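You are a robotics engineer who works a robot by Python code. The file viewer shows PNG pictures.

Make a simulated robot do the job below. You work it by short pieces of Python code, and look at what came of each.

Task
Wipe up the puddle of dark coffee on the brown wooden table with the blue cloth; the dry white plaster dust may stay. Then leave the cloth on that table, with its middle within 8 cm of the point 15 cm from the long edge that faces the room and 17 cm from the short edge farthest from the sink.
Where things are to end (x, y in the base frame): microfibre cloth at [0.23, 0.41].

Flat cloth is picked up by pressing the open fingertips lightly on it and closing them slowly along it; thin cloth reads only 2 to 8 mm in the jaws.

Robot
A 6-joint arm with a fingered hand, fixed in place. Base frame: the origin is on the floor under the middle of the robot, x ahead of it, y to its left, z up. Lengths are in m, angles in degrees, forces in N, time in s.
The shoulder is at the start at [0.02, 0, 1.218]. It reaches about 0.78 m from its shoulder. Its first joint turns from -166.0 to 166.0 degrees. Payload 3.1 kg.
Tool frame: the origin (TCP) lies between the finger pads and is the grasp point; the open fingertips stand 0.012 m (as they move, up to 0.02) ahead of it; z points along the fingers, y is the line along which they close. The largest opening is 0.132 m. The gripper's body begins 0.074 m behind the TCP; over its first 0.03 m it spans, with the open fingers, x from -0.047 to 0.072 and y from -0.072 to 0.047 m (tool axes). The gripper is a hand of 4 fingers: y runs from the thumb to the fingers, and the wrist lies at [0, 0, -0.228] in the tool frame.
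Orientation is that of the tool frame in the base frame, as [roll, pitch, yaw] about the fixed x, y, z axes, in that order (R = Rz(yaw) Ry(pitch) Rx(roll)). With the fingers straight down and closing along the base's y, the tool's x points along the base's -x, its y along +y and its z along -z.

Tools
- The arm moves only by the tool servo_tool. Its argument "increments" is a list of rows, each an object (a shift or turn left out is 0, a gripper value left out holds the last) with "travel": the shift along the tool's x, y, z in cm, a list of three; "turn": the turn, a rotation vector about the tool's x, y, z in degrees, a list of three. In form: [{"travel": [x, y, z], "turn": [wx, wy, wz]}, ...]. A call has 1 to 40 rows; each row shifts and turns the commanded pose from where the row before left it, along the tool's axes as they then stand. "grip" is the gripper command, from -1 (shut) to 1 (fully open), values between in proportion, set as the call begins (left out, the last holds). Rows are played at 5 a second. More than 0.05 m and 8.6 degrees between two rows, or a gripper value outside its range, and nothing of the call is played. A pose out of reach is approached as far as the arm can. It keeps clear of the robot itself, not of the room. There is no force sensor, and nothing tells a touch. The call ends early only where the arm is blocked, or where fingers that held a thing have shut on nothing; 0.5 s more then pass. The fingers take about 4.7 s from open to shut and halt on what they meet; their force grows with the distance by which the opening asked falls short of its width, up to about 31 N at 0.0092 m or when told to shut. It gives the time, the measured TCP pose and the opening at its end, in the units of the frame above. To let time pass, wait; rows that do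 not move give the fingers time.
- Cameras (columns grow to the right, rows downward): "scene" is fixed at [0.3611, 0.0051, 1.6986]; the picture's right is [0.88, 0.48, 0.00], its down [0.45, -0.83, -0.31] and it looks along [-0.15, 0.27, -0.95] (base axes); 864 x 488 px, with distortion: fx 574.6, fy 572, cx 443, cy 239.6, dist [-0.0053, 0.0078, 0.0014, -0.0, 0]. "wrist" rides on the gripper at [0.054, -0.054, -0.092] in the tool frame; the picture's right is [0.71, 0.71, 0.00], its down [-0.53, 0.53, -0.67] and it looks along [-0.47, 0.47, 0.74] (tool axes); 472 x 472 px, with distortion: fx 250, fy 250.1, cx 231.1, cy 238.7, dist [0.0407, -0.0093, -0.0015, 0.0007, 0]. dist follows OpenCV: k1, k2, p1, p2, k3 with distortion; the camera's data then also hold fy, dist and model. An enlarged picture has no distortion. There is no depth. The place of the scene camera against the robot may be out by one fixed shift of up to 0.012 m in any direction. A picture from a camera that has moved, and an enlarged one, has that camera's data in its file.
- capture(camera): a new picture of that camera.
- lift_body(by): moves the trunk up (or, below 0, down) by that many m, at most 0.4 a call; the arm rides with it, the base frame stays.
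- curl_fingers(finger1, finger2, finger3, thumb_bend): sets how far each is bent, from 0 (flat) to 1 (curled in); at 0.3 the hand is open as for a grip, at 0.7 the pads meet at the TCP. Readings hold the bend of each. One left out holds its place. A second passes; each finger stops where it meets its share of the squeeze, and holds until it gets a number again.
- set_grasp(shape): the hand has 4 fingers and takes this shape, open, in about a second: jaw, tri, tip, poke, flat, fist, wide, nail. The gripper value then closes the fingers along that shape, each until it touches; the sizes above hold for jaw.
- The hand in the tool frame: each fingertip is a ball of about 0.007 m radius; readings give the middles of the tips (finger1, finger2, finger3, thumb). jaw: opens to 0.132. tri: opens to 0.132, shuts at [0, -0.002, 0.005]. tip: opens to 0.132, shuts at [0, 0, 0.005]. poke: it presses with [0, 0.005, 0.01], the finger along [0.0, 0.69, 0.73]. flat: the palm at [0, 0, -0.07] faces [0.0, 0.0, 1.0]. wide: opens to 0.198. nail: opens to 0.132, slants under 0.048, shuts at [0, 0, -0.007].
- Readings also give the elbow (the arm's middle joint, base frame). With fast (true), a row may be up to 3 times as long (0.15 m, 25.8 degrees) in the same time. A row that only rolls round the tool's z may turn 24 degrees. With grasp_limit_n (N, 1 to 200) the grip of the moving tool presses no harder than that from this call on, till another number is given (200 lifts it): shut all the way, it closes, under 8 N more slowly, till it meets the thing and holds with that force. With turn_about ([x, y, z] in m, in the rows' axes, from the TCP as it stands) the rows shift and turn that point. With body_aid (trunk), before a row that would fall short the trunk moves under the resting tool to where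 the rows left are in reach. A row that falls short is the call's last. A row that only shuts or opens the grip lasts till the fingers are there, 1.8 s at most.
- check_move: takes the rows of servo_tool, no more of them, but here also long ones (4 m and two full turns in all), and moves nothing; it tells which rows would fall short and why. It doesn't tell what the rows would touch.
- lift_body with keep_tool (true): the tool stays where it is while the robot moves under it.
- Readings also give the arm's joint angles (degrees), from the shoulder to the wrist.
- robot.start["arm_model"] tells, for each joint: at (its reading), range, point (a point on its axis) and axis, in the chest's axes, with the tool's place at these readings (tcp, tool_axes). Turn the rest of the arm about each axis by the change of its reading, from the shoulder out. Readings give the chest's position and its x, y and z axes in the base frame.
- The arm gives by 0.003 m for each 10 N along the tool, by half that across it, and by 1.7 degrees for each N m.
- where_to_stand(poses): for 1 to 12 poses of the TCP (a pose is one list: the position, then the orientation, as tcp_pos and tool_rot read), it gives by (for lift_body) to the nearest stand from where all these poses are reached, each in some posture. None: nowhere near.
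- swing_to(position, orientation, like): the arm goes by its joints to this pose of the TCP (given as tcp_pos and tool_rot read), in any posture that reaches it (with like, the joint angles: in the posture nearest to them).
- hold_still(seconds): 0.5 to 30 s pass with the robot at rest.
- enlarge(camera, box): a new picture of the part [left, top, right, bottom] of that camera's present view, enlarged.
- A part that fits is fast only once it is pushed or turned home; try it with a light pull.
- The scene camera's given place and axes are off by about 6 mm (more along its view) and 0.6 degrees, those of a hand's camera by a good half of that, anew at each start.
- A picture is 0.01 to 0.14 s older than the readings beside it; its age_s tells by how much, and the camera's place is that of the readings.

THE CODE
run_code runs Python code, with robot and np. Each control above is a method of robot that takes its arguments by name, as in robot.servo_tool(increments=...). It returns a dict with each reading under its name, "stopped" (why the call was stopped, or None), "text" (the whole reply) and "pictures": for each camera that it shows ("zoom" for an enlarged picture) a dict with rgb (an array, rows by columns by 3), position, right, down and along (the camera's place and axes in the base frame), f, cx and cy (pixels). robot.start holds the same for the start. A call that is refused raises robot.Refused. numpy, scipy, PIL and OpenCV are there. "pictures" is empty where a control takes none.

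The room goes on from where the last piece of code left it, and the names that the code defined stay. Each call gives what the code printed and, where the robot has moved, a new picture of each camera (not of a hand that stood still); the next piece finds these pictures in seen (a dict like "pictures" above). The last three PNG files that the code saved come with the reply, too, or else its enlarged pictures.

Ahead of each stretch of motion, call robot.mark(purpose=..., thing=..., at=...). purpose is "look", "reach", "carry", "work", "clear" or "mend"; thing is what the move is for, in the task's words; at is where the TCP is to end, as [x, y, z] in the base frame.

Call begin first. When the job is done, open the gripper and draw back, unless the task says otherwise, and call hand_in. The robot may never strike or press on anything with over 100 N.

Request:
begin()

```text
The code runs in /workdir/runs/start0.
t: 0.0
tcp_pos: [-0.0499, 0.3636, 0.903]
tool_rot: [-180.0, 0.0, -180.0]
gripper_width: 0.1321
shape: jaw
bend: [0.3, 0.3, 0.3, 0.3]
fingertips: [[0.0724, -0.0001, 0.0047], [-0.0001, 0.0721, 0.0049], [-0.0722, -0.0007, 0.0039], [-0.0002, -0.0731, 0.0042]]
joint angles: [-100.8, 50.1, 0.0, 107.2, 0.0, 22.7, 10.9]
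elbow: [-0.025, 0.2281, 1.3667]
trunk travel left (down, up): [-0.342, 0.044]
chest position: [0.0, 0.0021, 1.2181]
chest axes: [[1.0, 0.0, 0.0001], [0.0, 1.0, -0.0019], [-0.0001, 0.0019, 1.0]]
at 0 s; pictures: scene, wrist
```

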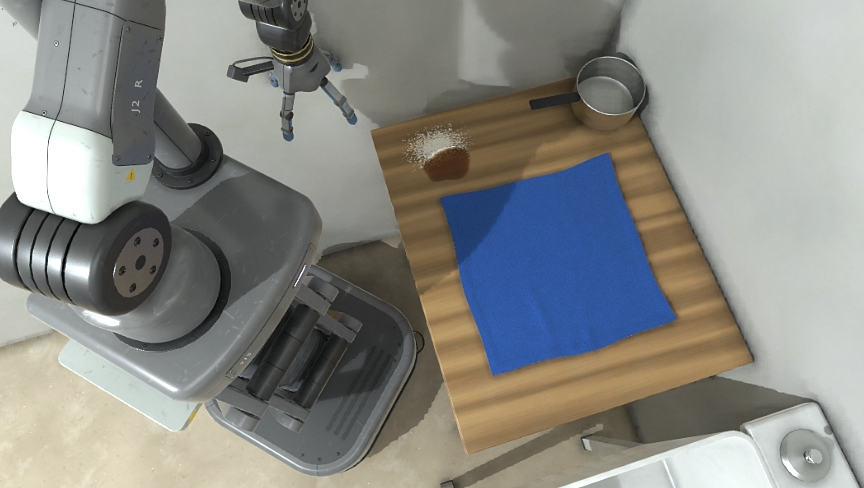

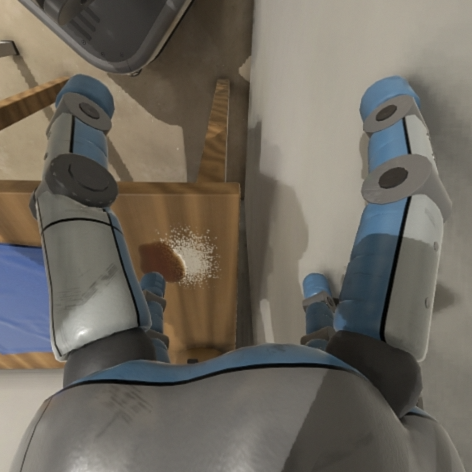

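```python
s=robot.start
for k,v in s.items():
    if k!='pictures': print(k,v)
for c,p in s['pictures'].items():
    print(c,{k:v for k,v in p.items() if k!='rgb'})
z=robot.enlarge(camera='scene',box=[350,30,780,470])
z2=robot.enlarge(camera='scene',box=[370,100,510,220])
z3=robot.enlarge(camera='wrist',box=[100,160,280,340])
print({k:v for k,v in z['pictures']['zoom'].items() if k!='rgb'})
```

```text
stopped None
text t: 0.0
tcp_pos: [-0.0499, 0.3636, 0.903]
tool_rot: [-180.0, 0.0, -180.0]
gripper_width: 0.1321
shape: jaw
bend: [0.3, 0.3, 0.3, 0.3]
fingertips: [[0.0724, -0.0001, 0.0047], [-0.0001, 0.0721, 0.0049], [-0.0722, -0.0007, 0.0039], [-0.0002, -0.0731, 0.0042]]
joint angles: [-100.8, 50.1, 0.0, 107.2, 0.0, 22.7, 10.9]
elbow: [-0.025, 0.2281, 1.3667]
trunk travel left (down, up): [-0.342, 0.044]
chest position: [0.0, 0.0021, 1.2181]
chest axes: [[1.0, 0.0, 0.0001], [0.0, 1.0, -0.0019], [-0.0001, 0.0019, 1.0]]
t 0.0
tcp_pos [-0.0499, 0.3636, 0.903]
tool_rot [-180.0, 0.0, -180.0]
gripper_width 0.1321
shape jaw
bend [0.3, 0.3, 0.3, 0.3]
fingertips [[0.0724, -0.0001, 0.0047], [-0.0001, 0.0721, 0.0049], [-0.0722, -0.0007, 0.0039], [-0.0002, -0.0731, 0.0042]]
joint angles [-100.8, 50.1, 0.0, 107.2, 0.0, 22.7, 10.9]
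elbow [-0.025, 0.2281, 1.3667]
trunk travel left (down, up) [-0.342, 0.044]
chest position [0.0, 0.0021, 1.2181]
chest axes [[1.0, 0.0, 0.0001], [0.0, 1.0, -0.0019], [-0.0001, 0.0019, 1.0]]
arm_model {'at': [-100.84, 50.14, 0.0, 107.17, -0.02, 22.65, 10.85], 'range': [[-164.0, 164.0], [-84.0, 118.0], [0.0, 0.0], [2.0, 147.0], [-164.0, 164.0], [-115.0, 115.0], [-172.0, 172.0]], 'point': [[0.0201, -0.0021, -0.1504], [0.0201, -0.0023, 0.0007], [0.0083, 0.0597, 0.0536], [-0.0235, 0.2256, 0.1514], [-0.0356, 0.289, 0.0847], [-0.049, 0.3589, -0.0847], [-0.049, 0.3591, -0.1547]], 'axis': [[-0.0001, 0.0019, -1.0], [-0.9822, -0.188, -0.0002], [0.0, 0.0, 0.0], [-0.9822, -0.188, -0.0002], [-0.0727, 0.3807, -0.9218], [-0.9821, -0.1883, -0.0004], [-0.0001, 0.0027, -1.0]], 'slides': [False, False, False, False, False, False, False], 'tcp': [-0.049, 0.3596, -0.3126], 'tool_axes': [[-1.0, 0.0, 0.0001], [0.0, 1.0, 0.0027], [-0.0001, 0.0027, -1.0]]}
scene {'position': array([0.3611, 0.0051, 1.6986]), 'right': array([0.878 , 0.4786, 0.    ]), 'down': array([ 0.4548, -0.8344, -0.3114]), 'along': array([-0.149 ,  0.2734, -0.9503]), 'f': 574.6, 'cx': 443.0, 'cy': 239.6, 'fy': 572.0, 'dist': array([-0.0053,  0.0078,  0.0014, -0.    ,  0.    ]), 'model': 'radial', 'age_s': 0.124}
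wrist {'position': array([-0.1047,  0.3078,  0.9941]), 'right': array([-0.7072,  0.707 , -0.0022]), 'down': array([0.5253, 0.5276, 0.6675]), 'along': array([ 0.4731,  0.471 , -0.7446]), 'f': 250.0, 'cx': 231.1, 'cy': 238.7, 'fy': 250.1, 'dist': array([ 0.0407, -0.0093, -0.0015,  0.0007,  0.    ]), 'model': 'radial', 'age_s': 0.112}
{'position': array([0.3611, 0.0051, 1.6986]), 'right': array([0.878 , 0.4786, 0.    ]), 'down': array([ 0.4548, -0.8344, -0.3114]), 'along': array([-0.149 ,  0.2734, -0.9503]), 'f': 631.6, 'cx': 374.0, 'cy': 232.1, 'age_s': 0.124}
at 0 s; pictures: 002_zoom.png, 003_zoom.png, 004_zoom.png
```

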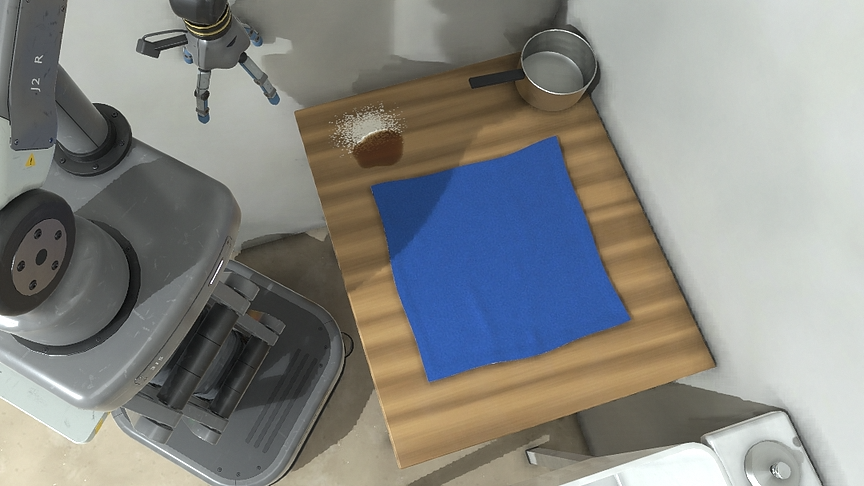

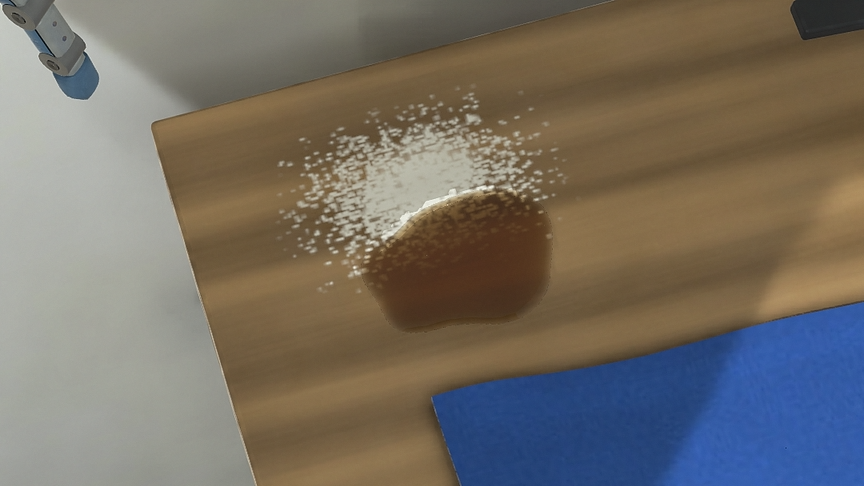

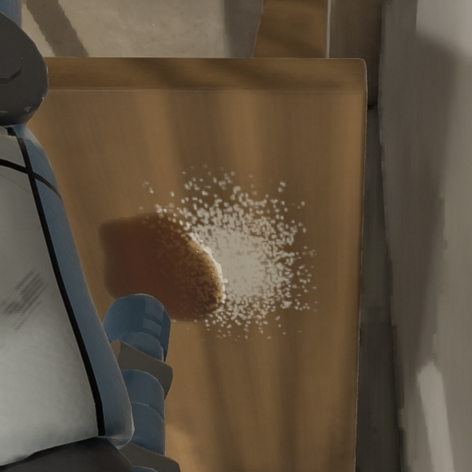

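```python
import cv2
from scipy.spatial.transform import Rotation as Rot
def ray(p,u,v):
    if 'dist' in p:
        K=np.array([[p['f'],0,p['cx']],[0,p.get('fy',p['f']),p['cy']],[0,0,1.]])
        x,y=cv2.undistortPoints(np.array([[[u,v]]],float),K,np.array(p['dist']))[0,0]
    else:
        x,y=(u-p['cx'])/p['f'],(v-p['cy'])/p['f']
    d=x*np.array(p['right'])+y*np.array(p['down'])+np.array(p['along'])
    return np.array(p['position']),d/np.linalg.norm(d)
def tri(rs):
    A=np.zeros((3,3));b=np.zeros(3)
    for o,d in rs:
        M=np.eye(3)-np.outer(d,d);A+=M;b+=M@o
    X=np.linalg.solve(A,b)
    return X,[np.linalg.norm(np.cross(X-o,d)) for o,d in rs]
def onz(p,u,v,z):
    o,d=ray(p,u,v);return o+d*(z-o[2])/d[2]
def proj(p,X):
    X=np.atleast_2d(X)-p['position']
    c=np.stack([X@p['right'],X@p['down'],X@p['along']],1)
    K=np.array([[p['f'],0,p['cx']],[0,p.get('fy',p['f']),p['cy']],[0,0,1.]])
    return cv2.projectPoints(c,np.zeros(3),np.zeros(3),K,np.array(p.get('dist',np.zeros(5)),float))[0][:,0]
P2=z2['pictures']['zoom'];P3=z3['pictures']['zoom'];S0=s['pictures']['scene'];W0=s['pictures']['wrist']
print(tri([ray(P2,152,123),ray(P3,366,91)]))
print(tri([ray(P2,412,331),ray(P3,103,222)]))
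print(tri([ray(P2,425,170),ray(P3,240,258)]))
print(tri([ray(P2,432,397),ray(W0,42,246)]))
z4=robot.enlarge(camera='wrist',box=[0,160,240,400])
z5=robot.enlarge(camera='scene',box=[510,30,690,170])
```

```text
(array([-0.00738977,  0.40900494,  0.75668673]), [np.float64(0.009144079998967406), np.float64(0.009144079998967384)])
(array([0.14599743, 0.37745296, 0.74565169]), [np.float64(0.007352362656834184), np.float64(0.007352362656834075)])
(array([0.11334115, 0.44445498, 0.751422  ]), [np.float64(0.0038741186033393873), np.float64(0.0038741186033393513)])
(array([0.17748363, 0.31111513, 0.79965399]), [np.float64(0.01503747112369049), np.float64(0.01503747112369036)])
at 0 s; pictures: 005_zoom.png, 006_zoom.png
```

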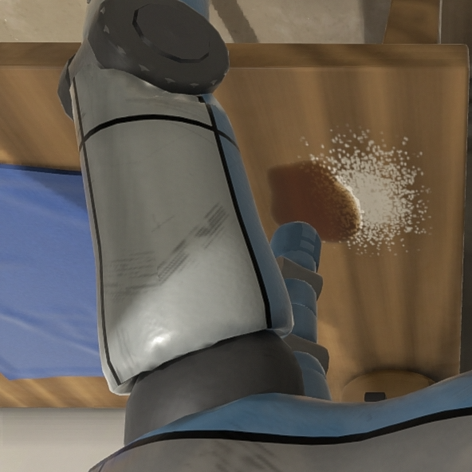

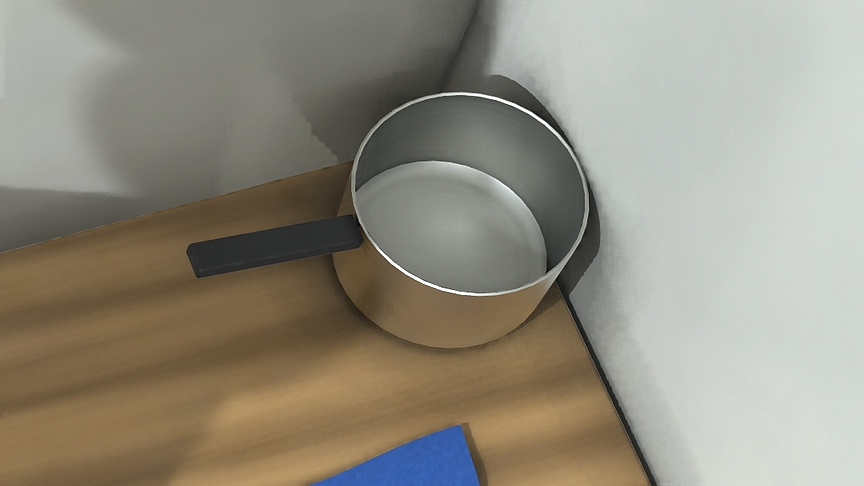

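```python
def RT(r): return Rot.from_euler('xyz',r['tool_rot'],degrees=True).as_matrix(),np.array(r['tcp_pos'])
R,t=RT(s)
tips=np.array(s['fingertips'])@R.T+t
z6=robot.enlarge(camera='scene',box=[230,30,400,150]);P6=z6['pictures']['zoom']
print(tips,proj(P6,tips))
H=0.75
for n,uv in dict(t1=(371,131),t2=(467,454),t3=(753,361),t4=(640,117),c1=(441,198),c2=(609,153),c3=(677,318),c4=(493,375),pud=(447,165),dust=(437,147)).items():
    print(n,onz(S0,*uv,H).round(3))
from PIL import Image,ImageDraw
im=Image.fromarray(P6['rgb']);d=ImageDraw.Draw(im)
for u,v in proj(P6,tips): d.ellipse([u-3,v-3,u+3,v+3],outline='red')
im.save('a.png')
def top(p,z,x0=-0.1,x1=0.95,y0=-0.1,y1=0.9,res=0.001,name='top.png'):
    xs=np.arange(x0,x1,res);ys=np.arange(y1,y0,-res)
    X,Y=np.meshgrid(xs,ys);Pn=np.stack([X.ravel(),Y.ravel(),np.full(X.size,z)],1)
    uv=proj(p,Pn).astype(np.float32)
    bad=((Pn-p['position'])@p['along'])<0.4*np.linalg.norm(Pn-p['position'],axis=1)
    uv[bad]=-10
    uv=uv.reshape(*X.shape,2)
    o=cv2.remap(np.ascontiguousarray(p['rgb']),uv[...,0],uv[...,1],cv2.INTER_LINEAR)
    im=Image.fromarray(o);d=ImageDraw.Draw(im)
    for x in np.arange(np.ceil(x0*10)/10,x1,0.1):
        d.line([((x-x0)/res,0),((x-x0)/res,len(ys))],fill=(255,255,0));d.text(((x-x0)/res+2,2),'%.1f'%x,fill=(255,0,0))
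    for y in np.arange(np.ceil(y0*10)/10,y1,0.1):
        d.line([(0,(y1-y)/res),(len(xs),(y1-y)/res)],fill=(255,255,0));d.text((2,(y1-y)/res+2),'%.1f'%y,fill=(255,0,0))
    if name: im.save(name)
    return o
top(S0,H,name='top.png');top(W0,H,name='topw.png')
```

```text
[[-0.1223  0.3635  0.8983]
 [-0.0498  0.4357  0.8981]
 [ 0.0223  0.3629  0.8991]
 [-0.0497  0.2905  0.8988]] [[319.52126409 179.1732434 ]
 [566.84711186 118.83858235]
 [625.96955336 330.41736827]
 [371.65352384 396.60677872]]
t1 [-0.007  0.401  0.75 ]
t2 [ 0.413 -0.012  0.75 ]
t3 [0.754 0.336 0.75 ]
t4 [0.42  0.668 0.75 ]
c1 [0.172 0.345 0.75 ]
c2 [0.399 0.571 0.75 ]
c3 [0.62  0.343 0.75 ]
c4 [0.393 0.114 0.75 ]
pud [0.15  0.407 0.75 ]
dust [0.117 0.431 0.75 ]
at 0 s; pictures: a.png, top.png, topw.png
```

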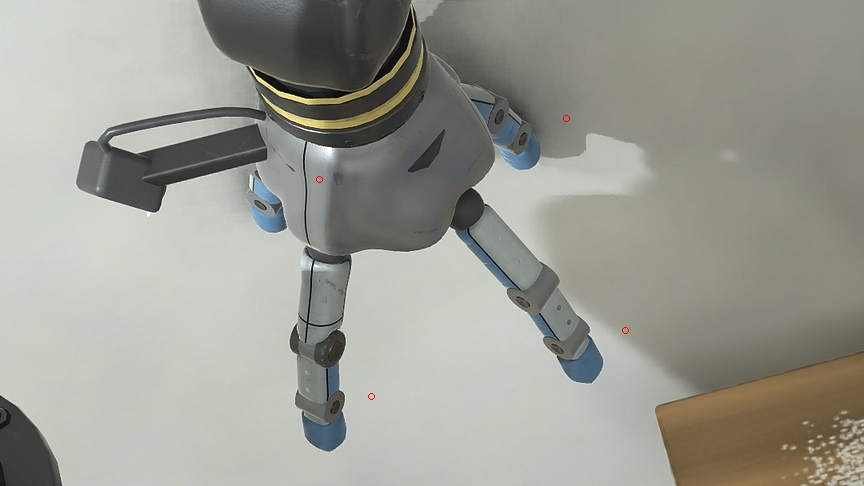

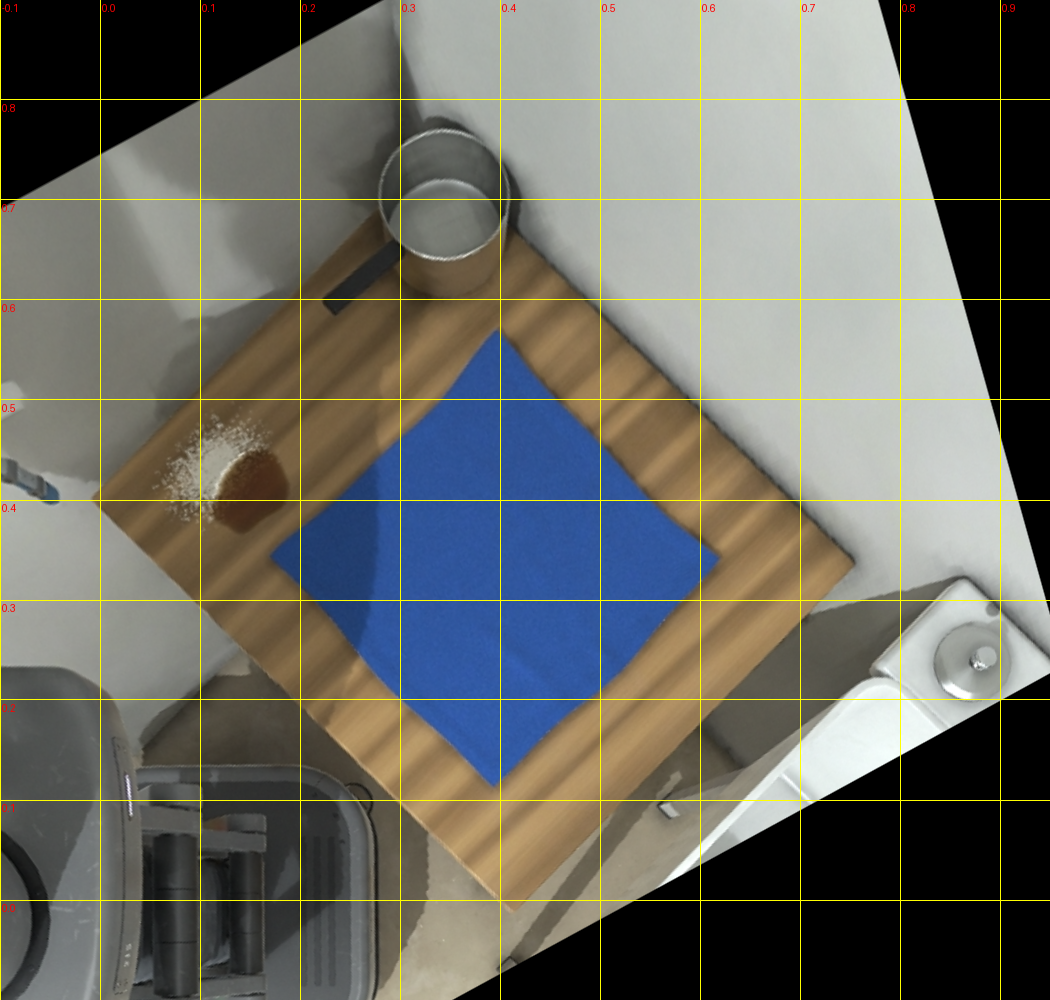

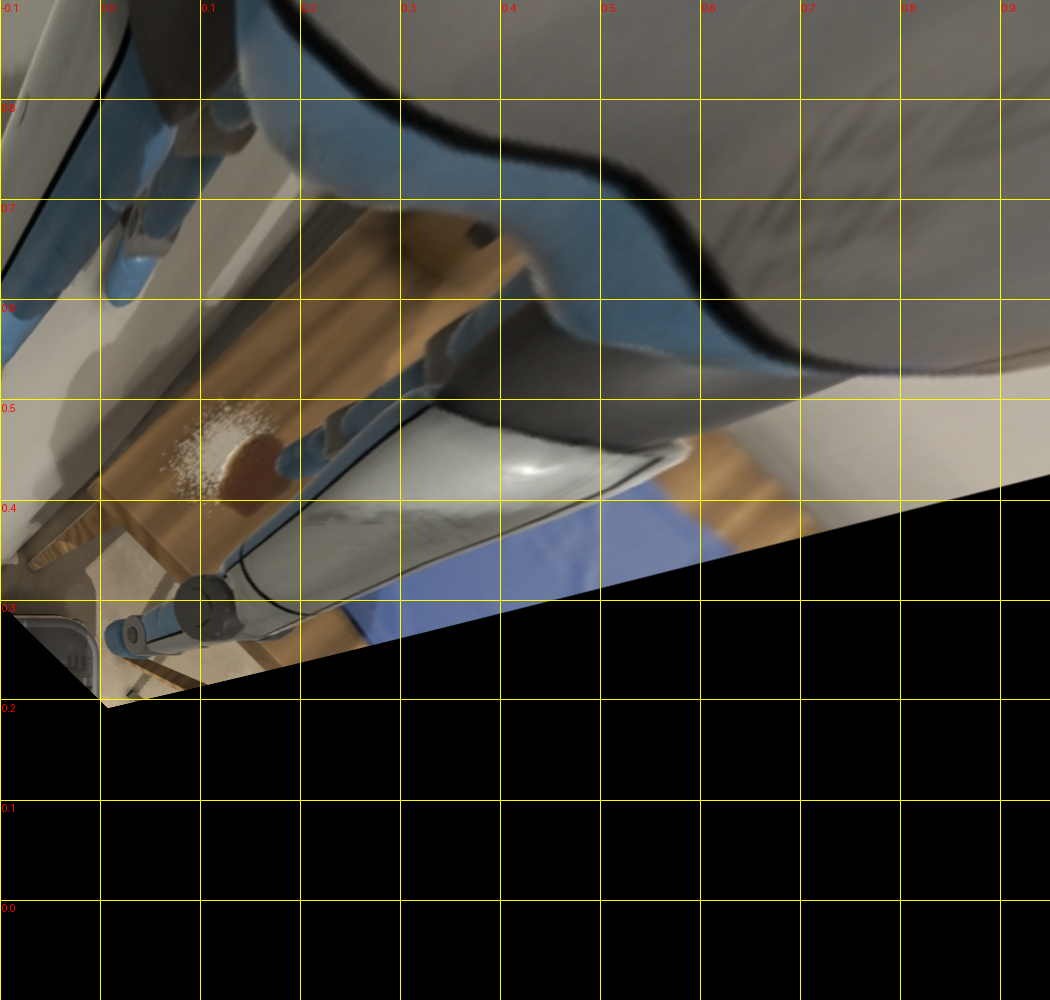

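```python
from scipy.optimize import least_squares
def corrS(p,q):
    p=dict(p);Rr=Rot.from_rotvec(q[3:6]).as_matrix()
    p['position']=np.array(p['position'])+q[:3]
    for k in('right','down','along'):p[k]=Rr@np.array(p[k])
    return p
obsS=[(P6,tips,np.array([(270,215),(521,152),(582,364),(325,431)],float))]
def fitS():
    def f(q):
        r=[q[:3]/0.009,q[3:]/np.radians(0.5)]
        for p,X,uv in obsS: r.append(((proj(corrS(p,q),X)-uv)/2.5).ravel())
        return np.concatenate(r)
    o=least_squares(f,np.zeros(6),x_scale=0.01);return o.x,o.fun
qS,fun=fitS();print(qS,fun.round(1))
C=lambda p:corrS(p,qS)
print(tri([ray(C(P2),152,123),ray(P3,366,91)]))
print(tri([ray(C(P2),408,331),ray(P3,103,222)]))
print(tri([ray(C(P2),425,170),ray(P3,240,258)]))
za=robot.enlarge(camera='scene',box=[365,110,509,191])['pictures']['zoom']
zb=robot.enlarge(camera='wrist',box=[130,180,250,300])['pictures']['zoom']
A=top(C(za),0.75,-0.03,0.23,0.33,0.55,0.0004,None);B=top(zb,0.75,-0.03,0.23,0.33,0.55,0.0004,None)
Image.fromarray(np.hstack([A,B])).save('cmp.png')
```

```text
[ 0.00297496  0.01041685 -0.00114464  0.0088838  -0.00245442 -0.00976246] [ 0.3  1.2 -0.1  1.  -0.3 -1.1  0.8 -0.5 -0.1 -0.  -0.5  0.  -0.   0.4]
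(array([-0.00122685,  0.42604139,  0.74459589]), [np.float64(0.0011684437406484804), np.float64(0.0011684437406483334)])
(array([0.15264392, 0.38857923, 0.74313097]), [np.float64(0.0025521917461894866), np.float64(0.002552191746189522)])
(array([0.12254361, 0.45945046, 0.74450453]), [np.float64(0.005672118265330415), np.float64(0.005672118265330489)])
at 0 s; pictures: cmp.png
```

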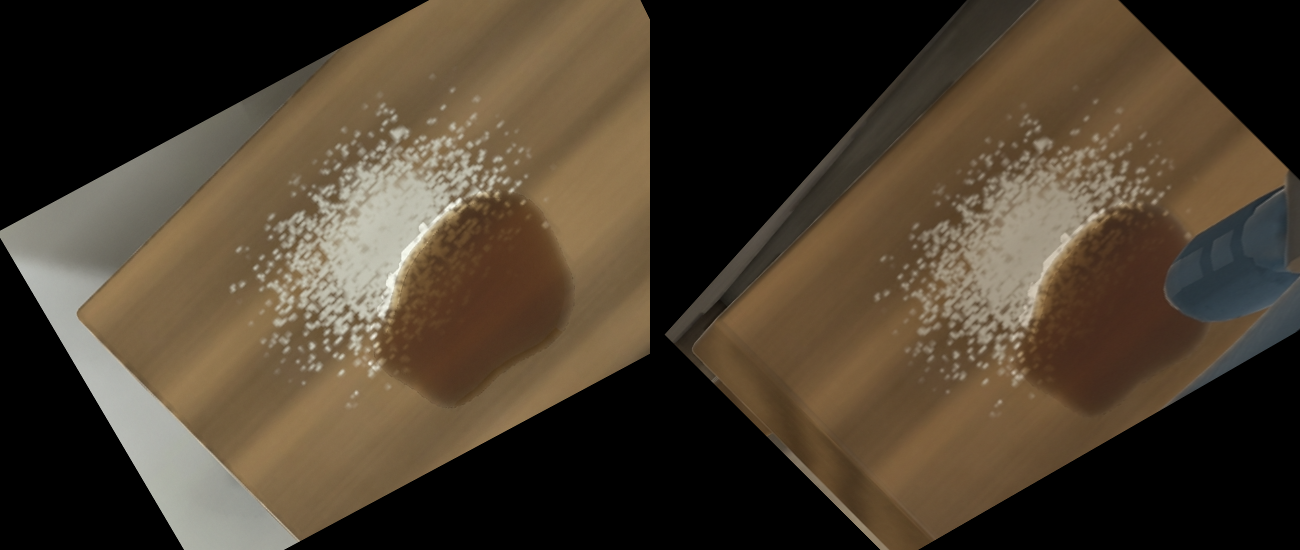

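```python
H=0.748
T1=onz(C(P2),151,122,H);T2=onz(C(S0),467,454,H);T3=onz(C(S0),753,361,H)
ea=(T2-T1)/np.linalg.norm(T2-T1);eb=np.array([-ea[1],ea[0],0])
print(T1,T2,T3,ea)
ab=lambda X:np.array([(np.array(X)-T1)@ea,(np.array(X)-T1)@eb])
def W(a,b,z): X=T1+a*ea+b*eb;X[2]=z;return X
for n,uv in dict(c1=(441,198),c2=(609,153),c3=(677,318),c4=(493,375),pud=(447,165),dust=(437,147)).items():
    print(n,ab(onz(C(S0),*uv,H)).round(3))
print('goal',ab([0.23,0.41,H]),'handle',ab(onz(C(S0),531,108,H+0.06)))
R0=RT(s)[0];cmd=np.array(s['tcp_pos']);last=s
def rows_to(pts,start):
    rows=[];c=np.array(start)
    for p in pts:
        rows.append({'travel':[float(x) for x in (R0.T@(np.array(p)-c))*100],'turn':[0,0,0]});c=np.array(p)
    return rows
def show(r):
    print({k:r[k] for k in('t','stopped','tcp_pos','tool_rot','gripper_width','bend','fingertips')},'err mm',((np.array(r['tcp_pos'])-cmd)*1000).round(1),'ab',ab(r['tcp_pos']).round(3))
def play(pts,**kw):
    global cmd,last
    last=robot.servo_tool(increments=rows_to(pts,cmd),**kw);cmd=np.array(pts[-1]);show(last);return last
def bez(ctrl,n):
    from math import comb
    ctrl=np.array(ctrl);k=len(ctrl)-1
    u=np.linspace(0,1,400);P=sum(comb(k,i)*(u**i*(1-u)**(k-i))[:,None]*ctrl[i] for i in range(k+1))
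    L=np.r_[0,np.cumsum(np.linalg.norm(np.diff(P,axis=0),axis=1))]
    q=(1-np.cos(np.pi*np.arange(1,n+1)/n))/2*L[-1]
    return np.stack([np.interp(q,L,P[:,j]) for j in range(3)],1)
G=W(0.265,0.185,0.785)
pts=bez([cmd,[G[0]-0.04,G[1],0.89],[G[0],G[1],0.87],G],16)
print(G,robot.check_move(increments=rows_to(list(pts)+[W(0.265,0.185,0.755),W(0.07,0.07,0.755),W(0.07,0.17,0.755),W(0.25,0.07,0.755)],cmd))['text'])
```

```text
[-0.00082259  0.42607297  0.748     ] [0.4178575  0.00647062 0.748     ] [0.7648074  0.35306645 0.748     ] [ 0.70632842 -0.70788429  0.        ]
c1 [0.169 0.086]
c2 [0.172 0.408]
c3 [0.491 0.401]
c4 [0.491 0.077]
pud [0.11  0.116]
dust [0.069 0.109]
goal [0.17441436 0.1520429 ] handle [0.07331704 0.2816905 ]
[0.31731303 0.36915439 0.785     ] would fall short: row 19 (row 19: the arm is stretched; short by 0.023 m and 0.0 degrees; another posture of the arm reaches the last pose; with body_aid the robot looks for a place from which the rows are in reach)
fingertips at the last pose, as now bent (base frame): [[0.154, 0.297, 0.751], [0.226, 0.369, 0.751], [0.298, 0.297, 0.751], [0.226, 0.224, 0.751]]
at 0 s; pictures: scene, wrist
```

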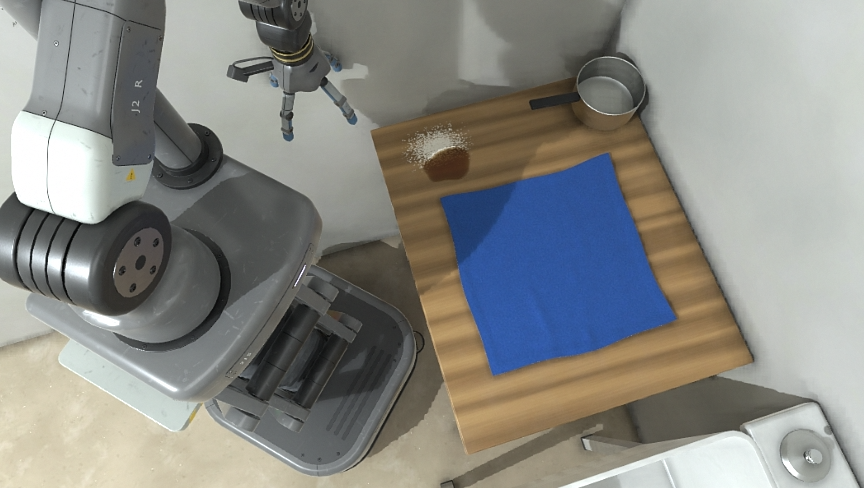

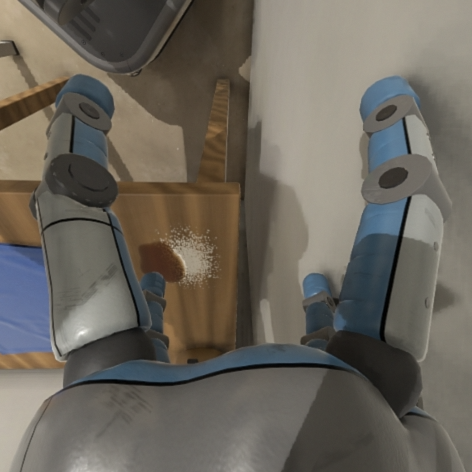

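```python
rot=[-180,0,-180]
for bb in (0.17,0.185,0.195):
    print(bb,robot.where_to_stand(poses=[list(map(float,W(*p)))+rot for p in [(0.265,0.185,0.755),(0.07,0.07,0.755),(0.07,bb,0.755),(0.25,0.07,0.755),(0.265,0.185,0.9)]])['text'])
```

```text
0.17 by: -0.2
0.185 by: None
0.195 by: None
at 0 s; pictures: scene, wrist
```

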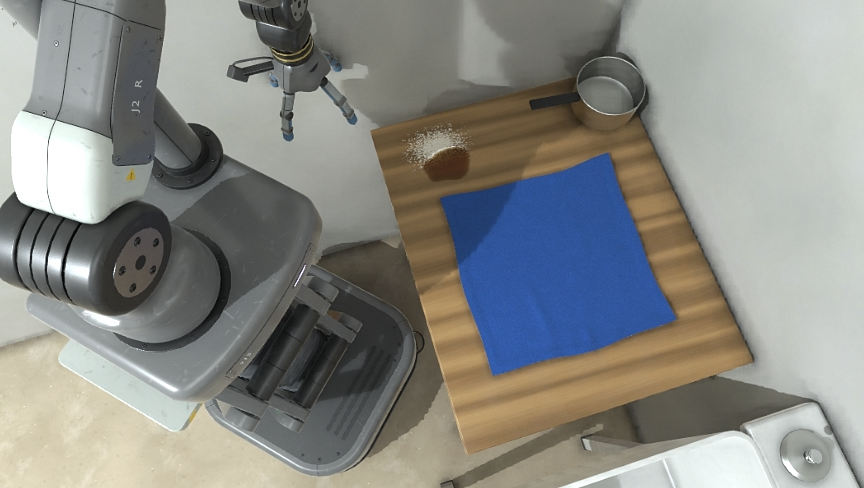

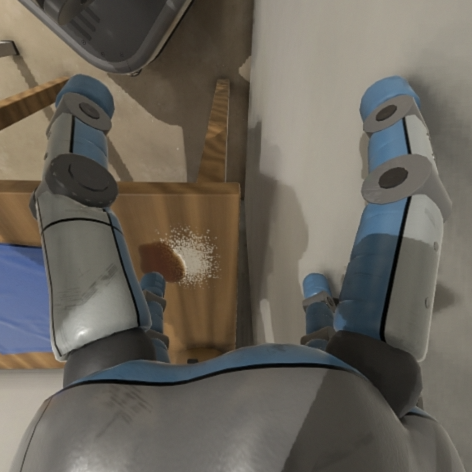

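```python
robot.mark(purpose='reach',thing='blue cloth',at=[float(G[0]),float(G[1]),0.76])
G1=np.array([G[0],G[1],0.955])
pts=bez([cmd,G1],14)
print(robot.check_move(increments=rows_to(pts,cmd))['text'])
r1=play(pts)
W1=robot.capture(camera='wrist')['pictures']['wrist']
S1=robot.capture(camera='scene')['pictures']['scene']
def tipsW(r): R,t=RT(r);return np.array(r['fingertips'])@R.T+t
def zoomat(X,w=144,cam='scene'):
    u,v=proj(C(S0),X)[0];h=w*9/16
    return robot.enlarge(camera=cam,box=[int(u-w/2),int(v-h/2),int(u+w/2),int(v+h/2)])['pictures']['zoom']
def mark(p,X,name):
    im=Image.fromarray(p['rgb']);d=ImageDraw.Draw(im)
    for u,v in proj(p,X): d.ellipse([u-3,v-3,u+3,v+3],outline='red')
    im.save(name);print(proj(p,X).round(0))
Z1=zoomat(r1['tcp_pos'],256);mark(C(Z1),tipsW(r1),'a.png')
```

```text
every row is in reach
fingertips at the last pose, as now bent (base frame): [[0.246, 0.367, 0.951], [0.318, 0.439, 0.951], [0.39, 0.367, 0.951], [0.318, 0.294, 0.951]]
{'t': 3.9, 'stopped': None, 'tcp_pos': [0.3179, 0.3666, 0.956], 'tool_rot': [-180.0, 0.0, -180.0], 'gripper_width': 0.1321, 'bend': [0.3, 0.3, 0.3, 0.3], 'fingertips': [[0.0724, -0.0001, 0.0047], [-0.0001, 0.0721, 0.0049], [-0.0722, -0.0007, 0.0039], [-0.0002, -0.0731, 0.0042]]} err mm [ 0.6 -2.6  1. ] ab [0.267 0.184]
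[[280. 175.]
 [504. 114.]
 [589. 324.]
 [357. 392.]]
at 4 s; pictures: scene, wrist, a.png
```

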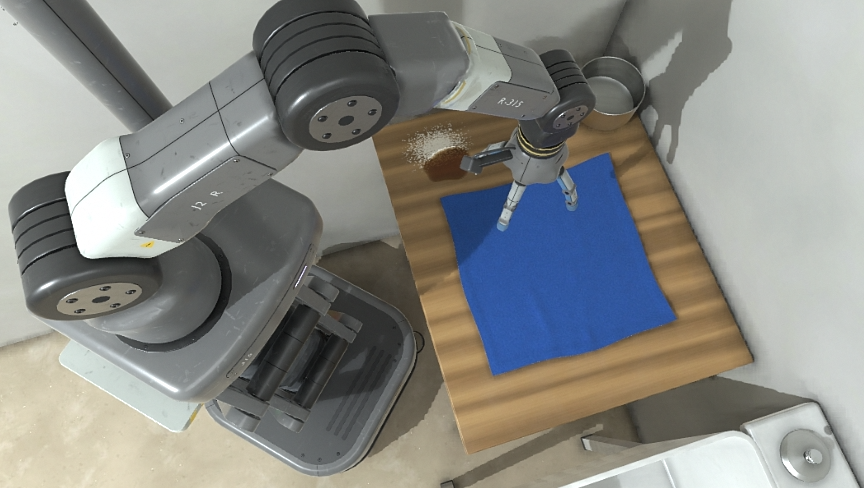

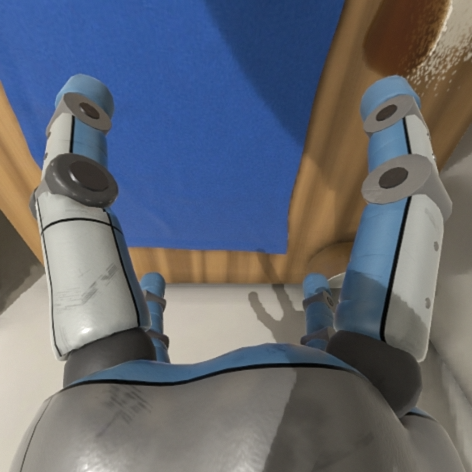

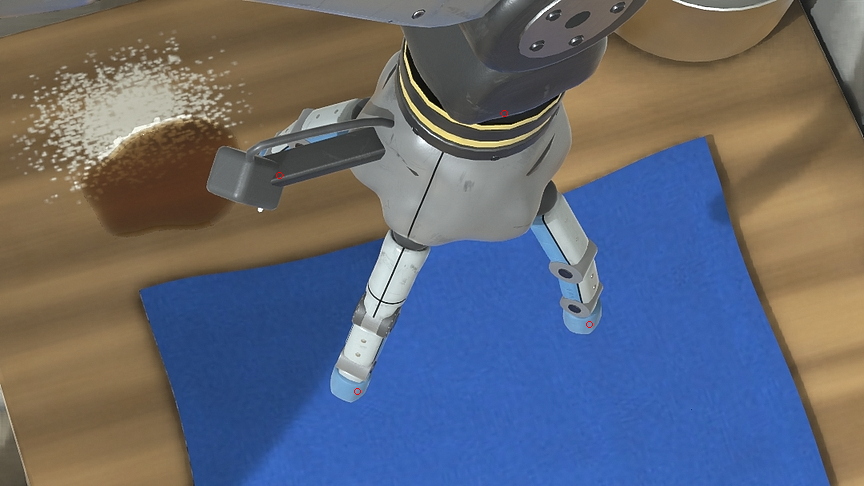

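```python
obsS.append((Z1,tipsW(r1)[2:],np.array([(583,321),(350,388)],float)))
qS,fun=fitS();print(qS,fun.round(1))
zc=robot.enlarge(camera='wrist',box=[352,0,472,120])['pictures']['zoom']
def hp(o):
    g=o[...,2].astype(np.float32);return cv2.GaussianBlur(g,(0,0),1.5)-cv2.GaussianBlur(g,(0,0),8)
def shift(pa,pb,h):
    A=top(pa,h,0.06,0.20,0.38,0.52,0.0004,None);B=top(pb,h,0.06,0.20,0.38,0.52,0.0004,None)
    m=cv2.erode((B.sum(2)>0).astype(np.uint8),np.ones((25,25)))
    r=cv2.matchTemplate(hp(A),(hp(B)*m)[40:-40,40:-40],cv2.TM_CCORR_NORMED);_,mx,_,l=cv2.minMaxLoc(r)
    return round(mx,2),round((l[0]-40)*0.4,1),round(-(l[1]-40)*0.4,1)
for h in (0.74,0.744,0.748,0.752,0.756):
    print(h,shift(zb,zc,h),shift(C(za),zc,h),shift(C(za),zb,h))
zd=robot.enlarge(camera='wrist',box=[247,213,327,293])['pictures']['zoom']
print(tri([ray(C(Z1),706,136),ray(W1,287,254)]))
```

```text
[ 0.00726176  0.00916559  0.00349319  0.00805286 -0.00083279 -0.00910486] [ 0.8  1.   0.4  0.9 -0.1 -1.   1.1 -0.4 -0.5  0.2 -1.1 -0.2  0.1  0.
 -0.2  0.1  0.7  0.2]
0.74 (0.45, 9.6, -2.0) (0.46, 1.2, 0.4) (0.86, -7.6, 2.8)
0.744 (0.46, 4.0, -2.8) (0.47, 0.8, 0.4) (0.97, -3.2, 3.2)
0.748 (0.46, -1.6, -3.2) (0.47, 0.0, 0.8) (0.95, 1.6, 3.6)
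0.752 (0.45, -7.2, -3.6) (0.47, -0.4, 1.2) (0.84, 6.0, 4.0)
0.756 (0.45, -12.8, -4.4) (0.46, -1.2, 1.2) (0.67, 10.8, 4.8)
(array([0.41122323, 0.59425197, 0.74857358]), [np.float64(0.00025557971211339427), np.float64(0.00025557971211364325)])
at 4 s; pictures: 022_zoom.png, 023_zoom.png
```

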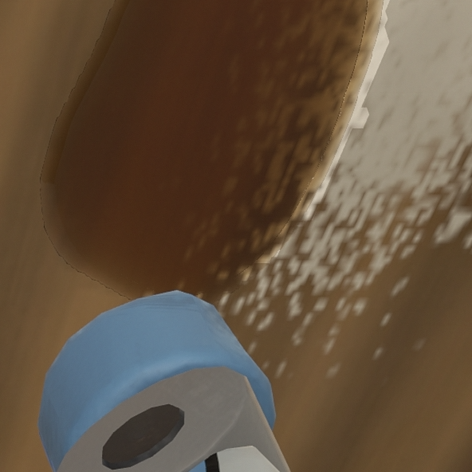

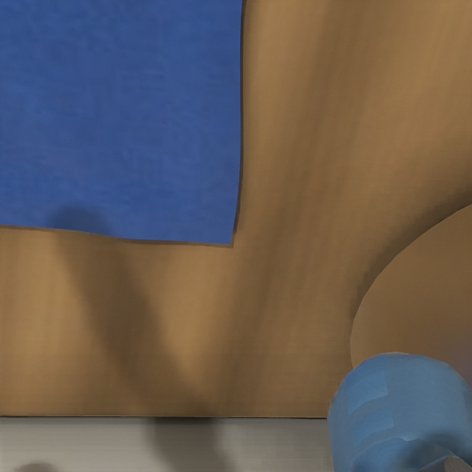

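```python
H=0.747
r2=robot.lift_body(by=-0.16);print(r2['text'])
cmd=np.array(r2['tcp_pos'])
print(robot.check_move(increments=[{'travel':[0,0,0]}])['text'],tipsW(r2))
```

```text
t: 6.4
tcp_pos: [0.3197, 0.3677, 0.7967]
tool_rot: [-180.0, 0.0, -180.0]
gripper_width: 0.1321
shape: jaw
bend: [0.3, 0.3, 0.3, 0.3]
fingertips: [[0.0724, -0.0001, 0.0047], [-0.0001, 0.0721, 0.0049], [-0.0722, -0.0007, 0.0039], [-0.0002, -0.0731, 0.0042]]
joint angles: [-50.8, 56.4, 0.0, 75.3, 0.0, 48.2, -39.2]
elbow: [0.1774, 0.1912, 1.1822]
trunk travel left (down, up): [-0.182, 0.204]
chest position: [0.0008, 0.0016, 1.058]
chest axes: [[1.0, 0.0, -0.001], [0.0, 1.0, -0.0018], [0.001, 0.0018, 1.0]]
every row is in reach
fingertips at the last pose, as now bent (base frame): [[0.247, 0.367, 0.791], [0.319, 0.439, 0.791], [0.391, 0.367, 0.791], [0.319, 0.294, 0.791]] [[0.2473 0.3676 0.792 ]
 [0.3198 0.4398 0.7918]
 [0.3919 0.367  0.7928]
 [0.3199 0.2946 0.7925]]
at 6 s; pictures: scene, wrist
```

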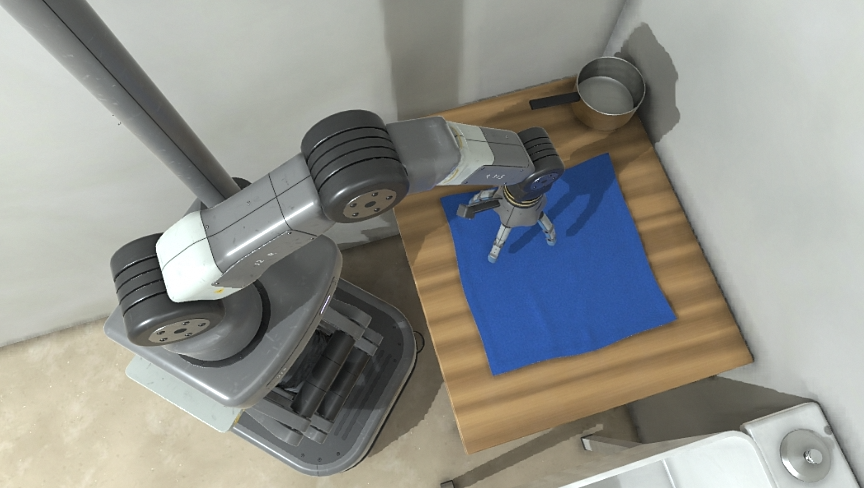

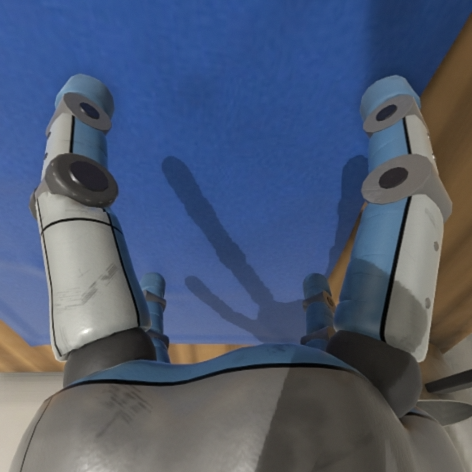

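```python
r3=play(bez([cmd,[cmd[0],cmd[1],0.7595]],6))
```

```text
{'t': 7.8, 'stopped': None, 'tcp_pos': [0.3182, 0.3668, 0.7644], 'tool_rot': [179.9, 0.1, -180.0], 'gripper_width': 0.1321, 'bend': [0.3, 0.3, 0.3, 0.3], 'fingertips': [[0.0721, 0.0001, 0.0047], [-0.0003, 0.0737, 0.0052], [-0.0729, -0.0002, 0.0058], [-0.0002, -0.0731, 0.0042]]} err mm [-1.5 -0.9  4.9] ab [0.267 0.184]
at 8 s; pictures: scene, wrist
```

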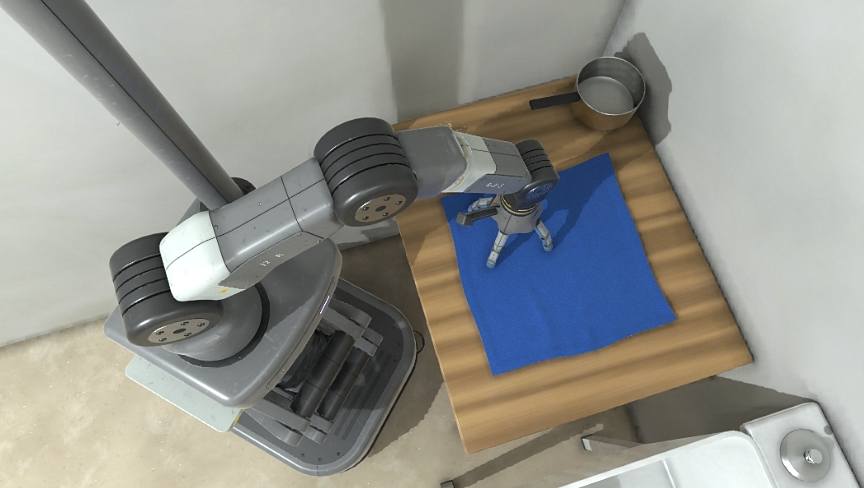

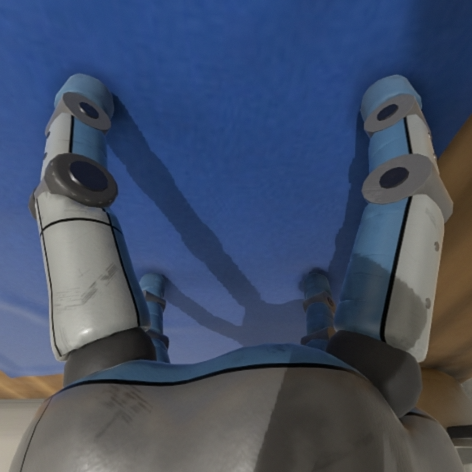

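```python
n=24
pts=[]
for i in range(1,n+1):
    u=min(1,i*0.2/4.7);ang=np.arcsin(0.033/0.082)*(1-2*u)
    pts.append([cmd[0],cmd[1],0.7617+0.082*np.cos(ang)-0.075])
r4=play(pts,grip=-1)
Z=zoomat(r4['tcp_pos'],400)
```

```text
{'t': 13.1, 'stopped': None, 'tcp_pos': [0.3179, 0.3675, 0.7651], 'tool_rot': [-179.8, 0.1, -180.0], 'gripper_width': 0.017, 'bend': [0.59, 0.59, 0.57, 0.7], 'fingertips': [[0.0251, -0.0003, 0.0046], [-0.0002, 0.0263, 0.0052], [-0.0281, 0.0, 0.0047], [0.0, -0.0027, 0.0052]]} err mm [-1.8 -0.2  3.3] ab [0.267 0.184]
at 14 s; pictures: scene, wrist, 030_zoom.png
```

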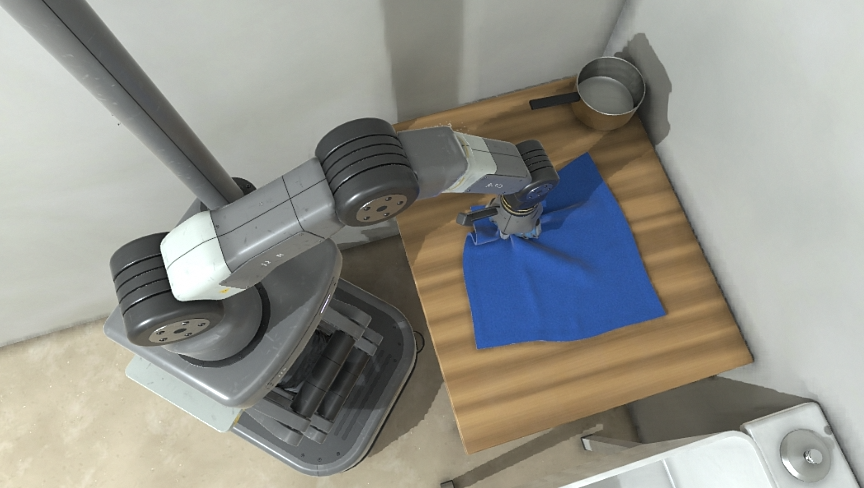

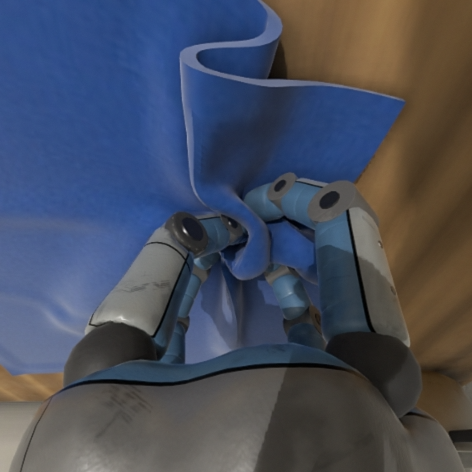

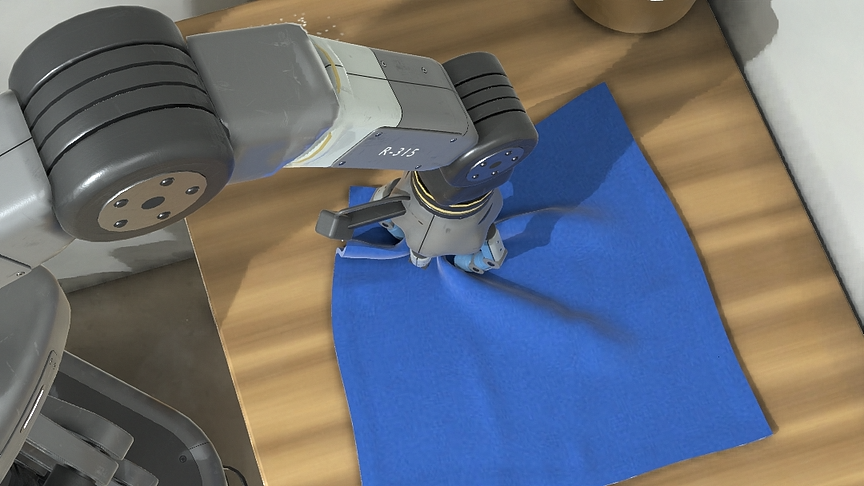

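```python
E=W(0.10,0.116,0.787)
robot.mark(purpose='carry',thing='blue cloth',at=[float(E[0]),float(E[1]),0.765])
pts=bez([cmd,[cmd[0],cmd[1],0.82],W(0.11,0.118,0.825),E],14)
print(robot.check_move(increments=rows_to(pts,cmd))['text'])
r5=play(pts)
Z=zoomat(W(0.18,0.2,0.75),440)
```

```text
every row is in reach
fingertips at the last pose, as now bent (base frame): [[0.136, 0.437, 0.784], [0.151, 0.456, 0.783], [0.166, 0.437, 0.784], [0.151, 0.441, 0.783]]
{'t': 17.7, 'stopped': None, 'tcp_pos': [0.1508, 0.436, 0.7859], 'tool_rot': [-179.8, 0.0, -180.0], 'gripper_width': 0.0117, 'bend': [0.68, 0.64, 0.68, 0.7], 'fingertips': [[0.0139, 0.0002, 0.0005], [-0.0006, 0.0187, 0.0022], [-0.0147, 0.0003, 0.0004], [0.0003, 0.0034, 0.0015]]} err mm [-1.1 -1.2 -1.1] ab [0.1   0.114]
at 18 s; pictures: scene, wrist, 034_zoom.png
```

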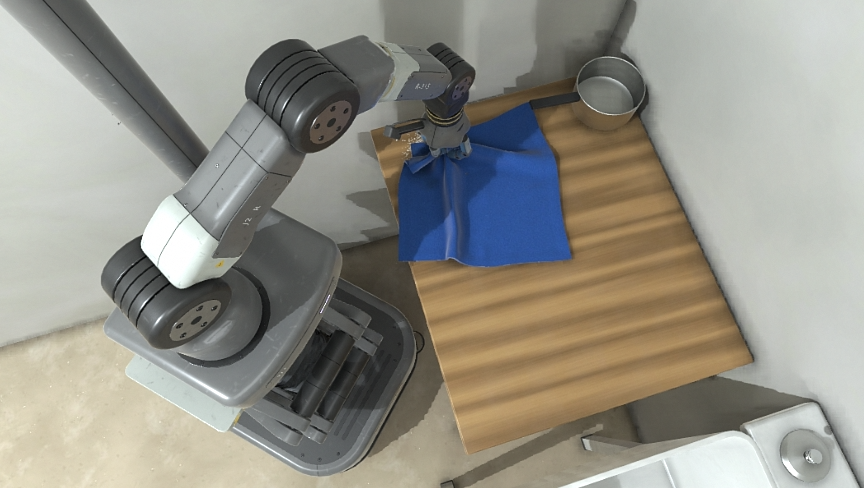

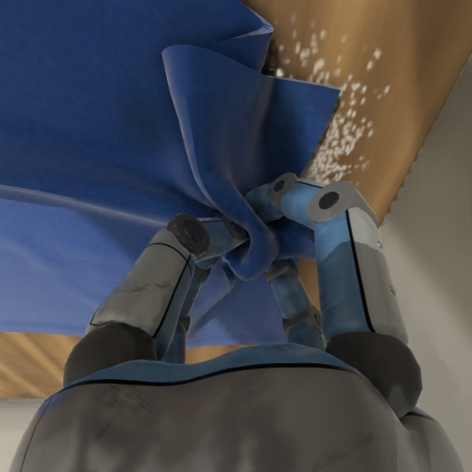

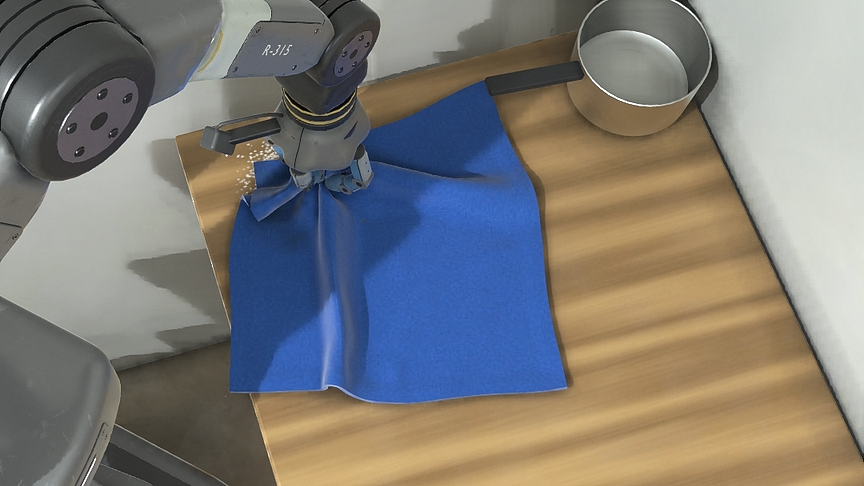

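```python
E=W(0.10,0.116,0.7595)
robot.mark(purpose='work',thing='puddle of dark coffee',at=[float(x) for x in E])
r6=play(bez([cmd,E],5))
Z=zoomat(W(0.14,0.14,0.75),280)
```

```text
{'t': 19.0, 'stopped': None, 'tcp_pos': [0.1508, 0.4372, 0.7616], 'tool_rot': [180.0, -0.1, -180.0], 'gripper_width': 0.0117, 'bend': [0.68, 0.64, 0.68, 0.7], 'fingertips': [[0.0139, 0.0002, 0.0005], [-0.0006, 0.0187, 0.0022], [-0.0147, 0.0003, 0.0004], [0.0003, 0.0034, 0.0015]]} err mm [-1.1 -0.   2.1] ab [0.099 0.115]
at 19 s; pictures: scene, wrist, 037_zoom.png
```

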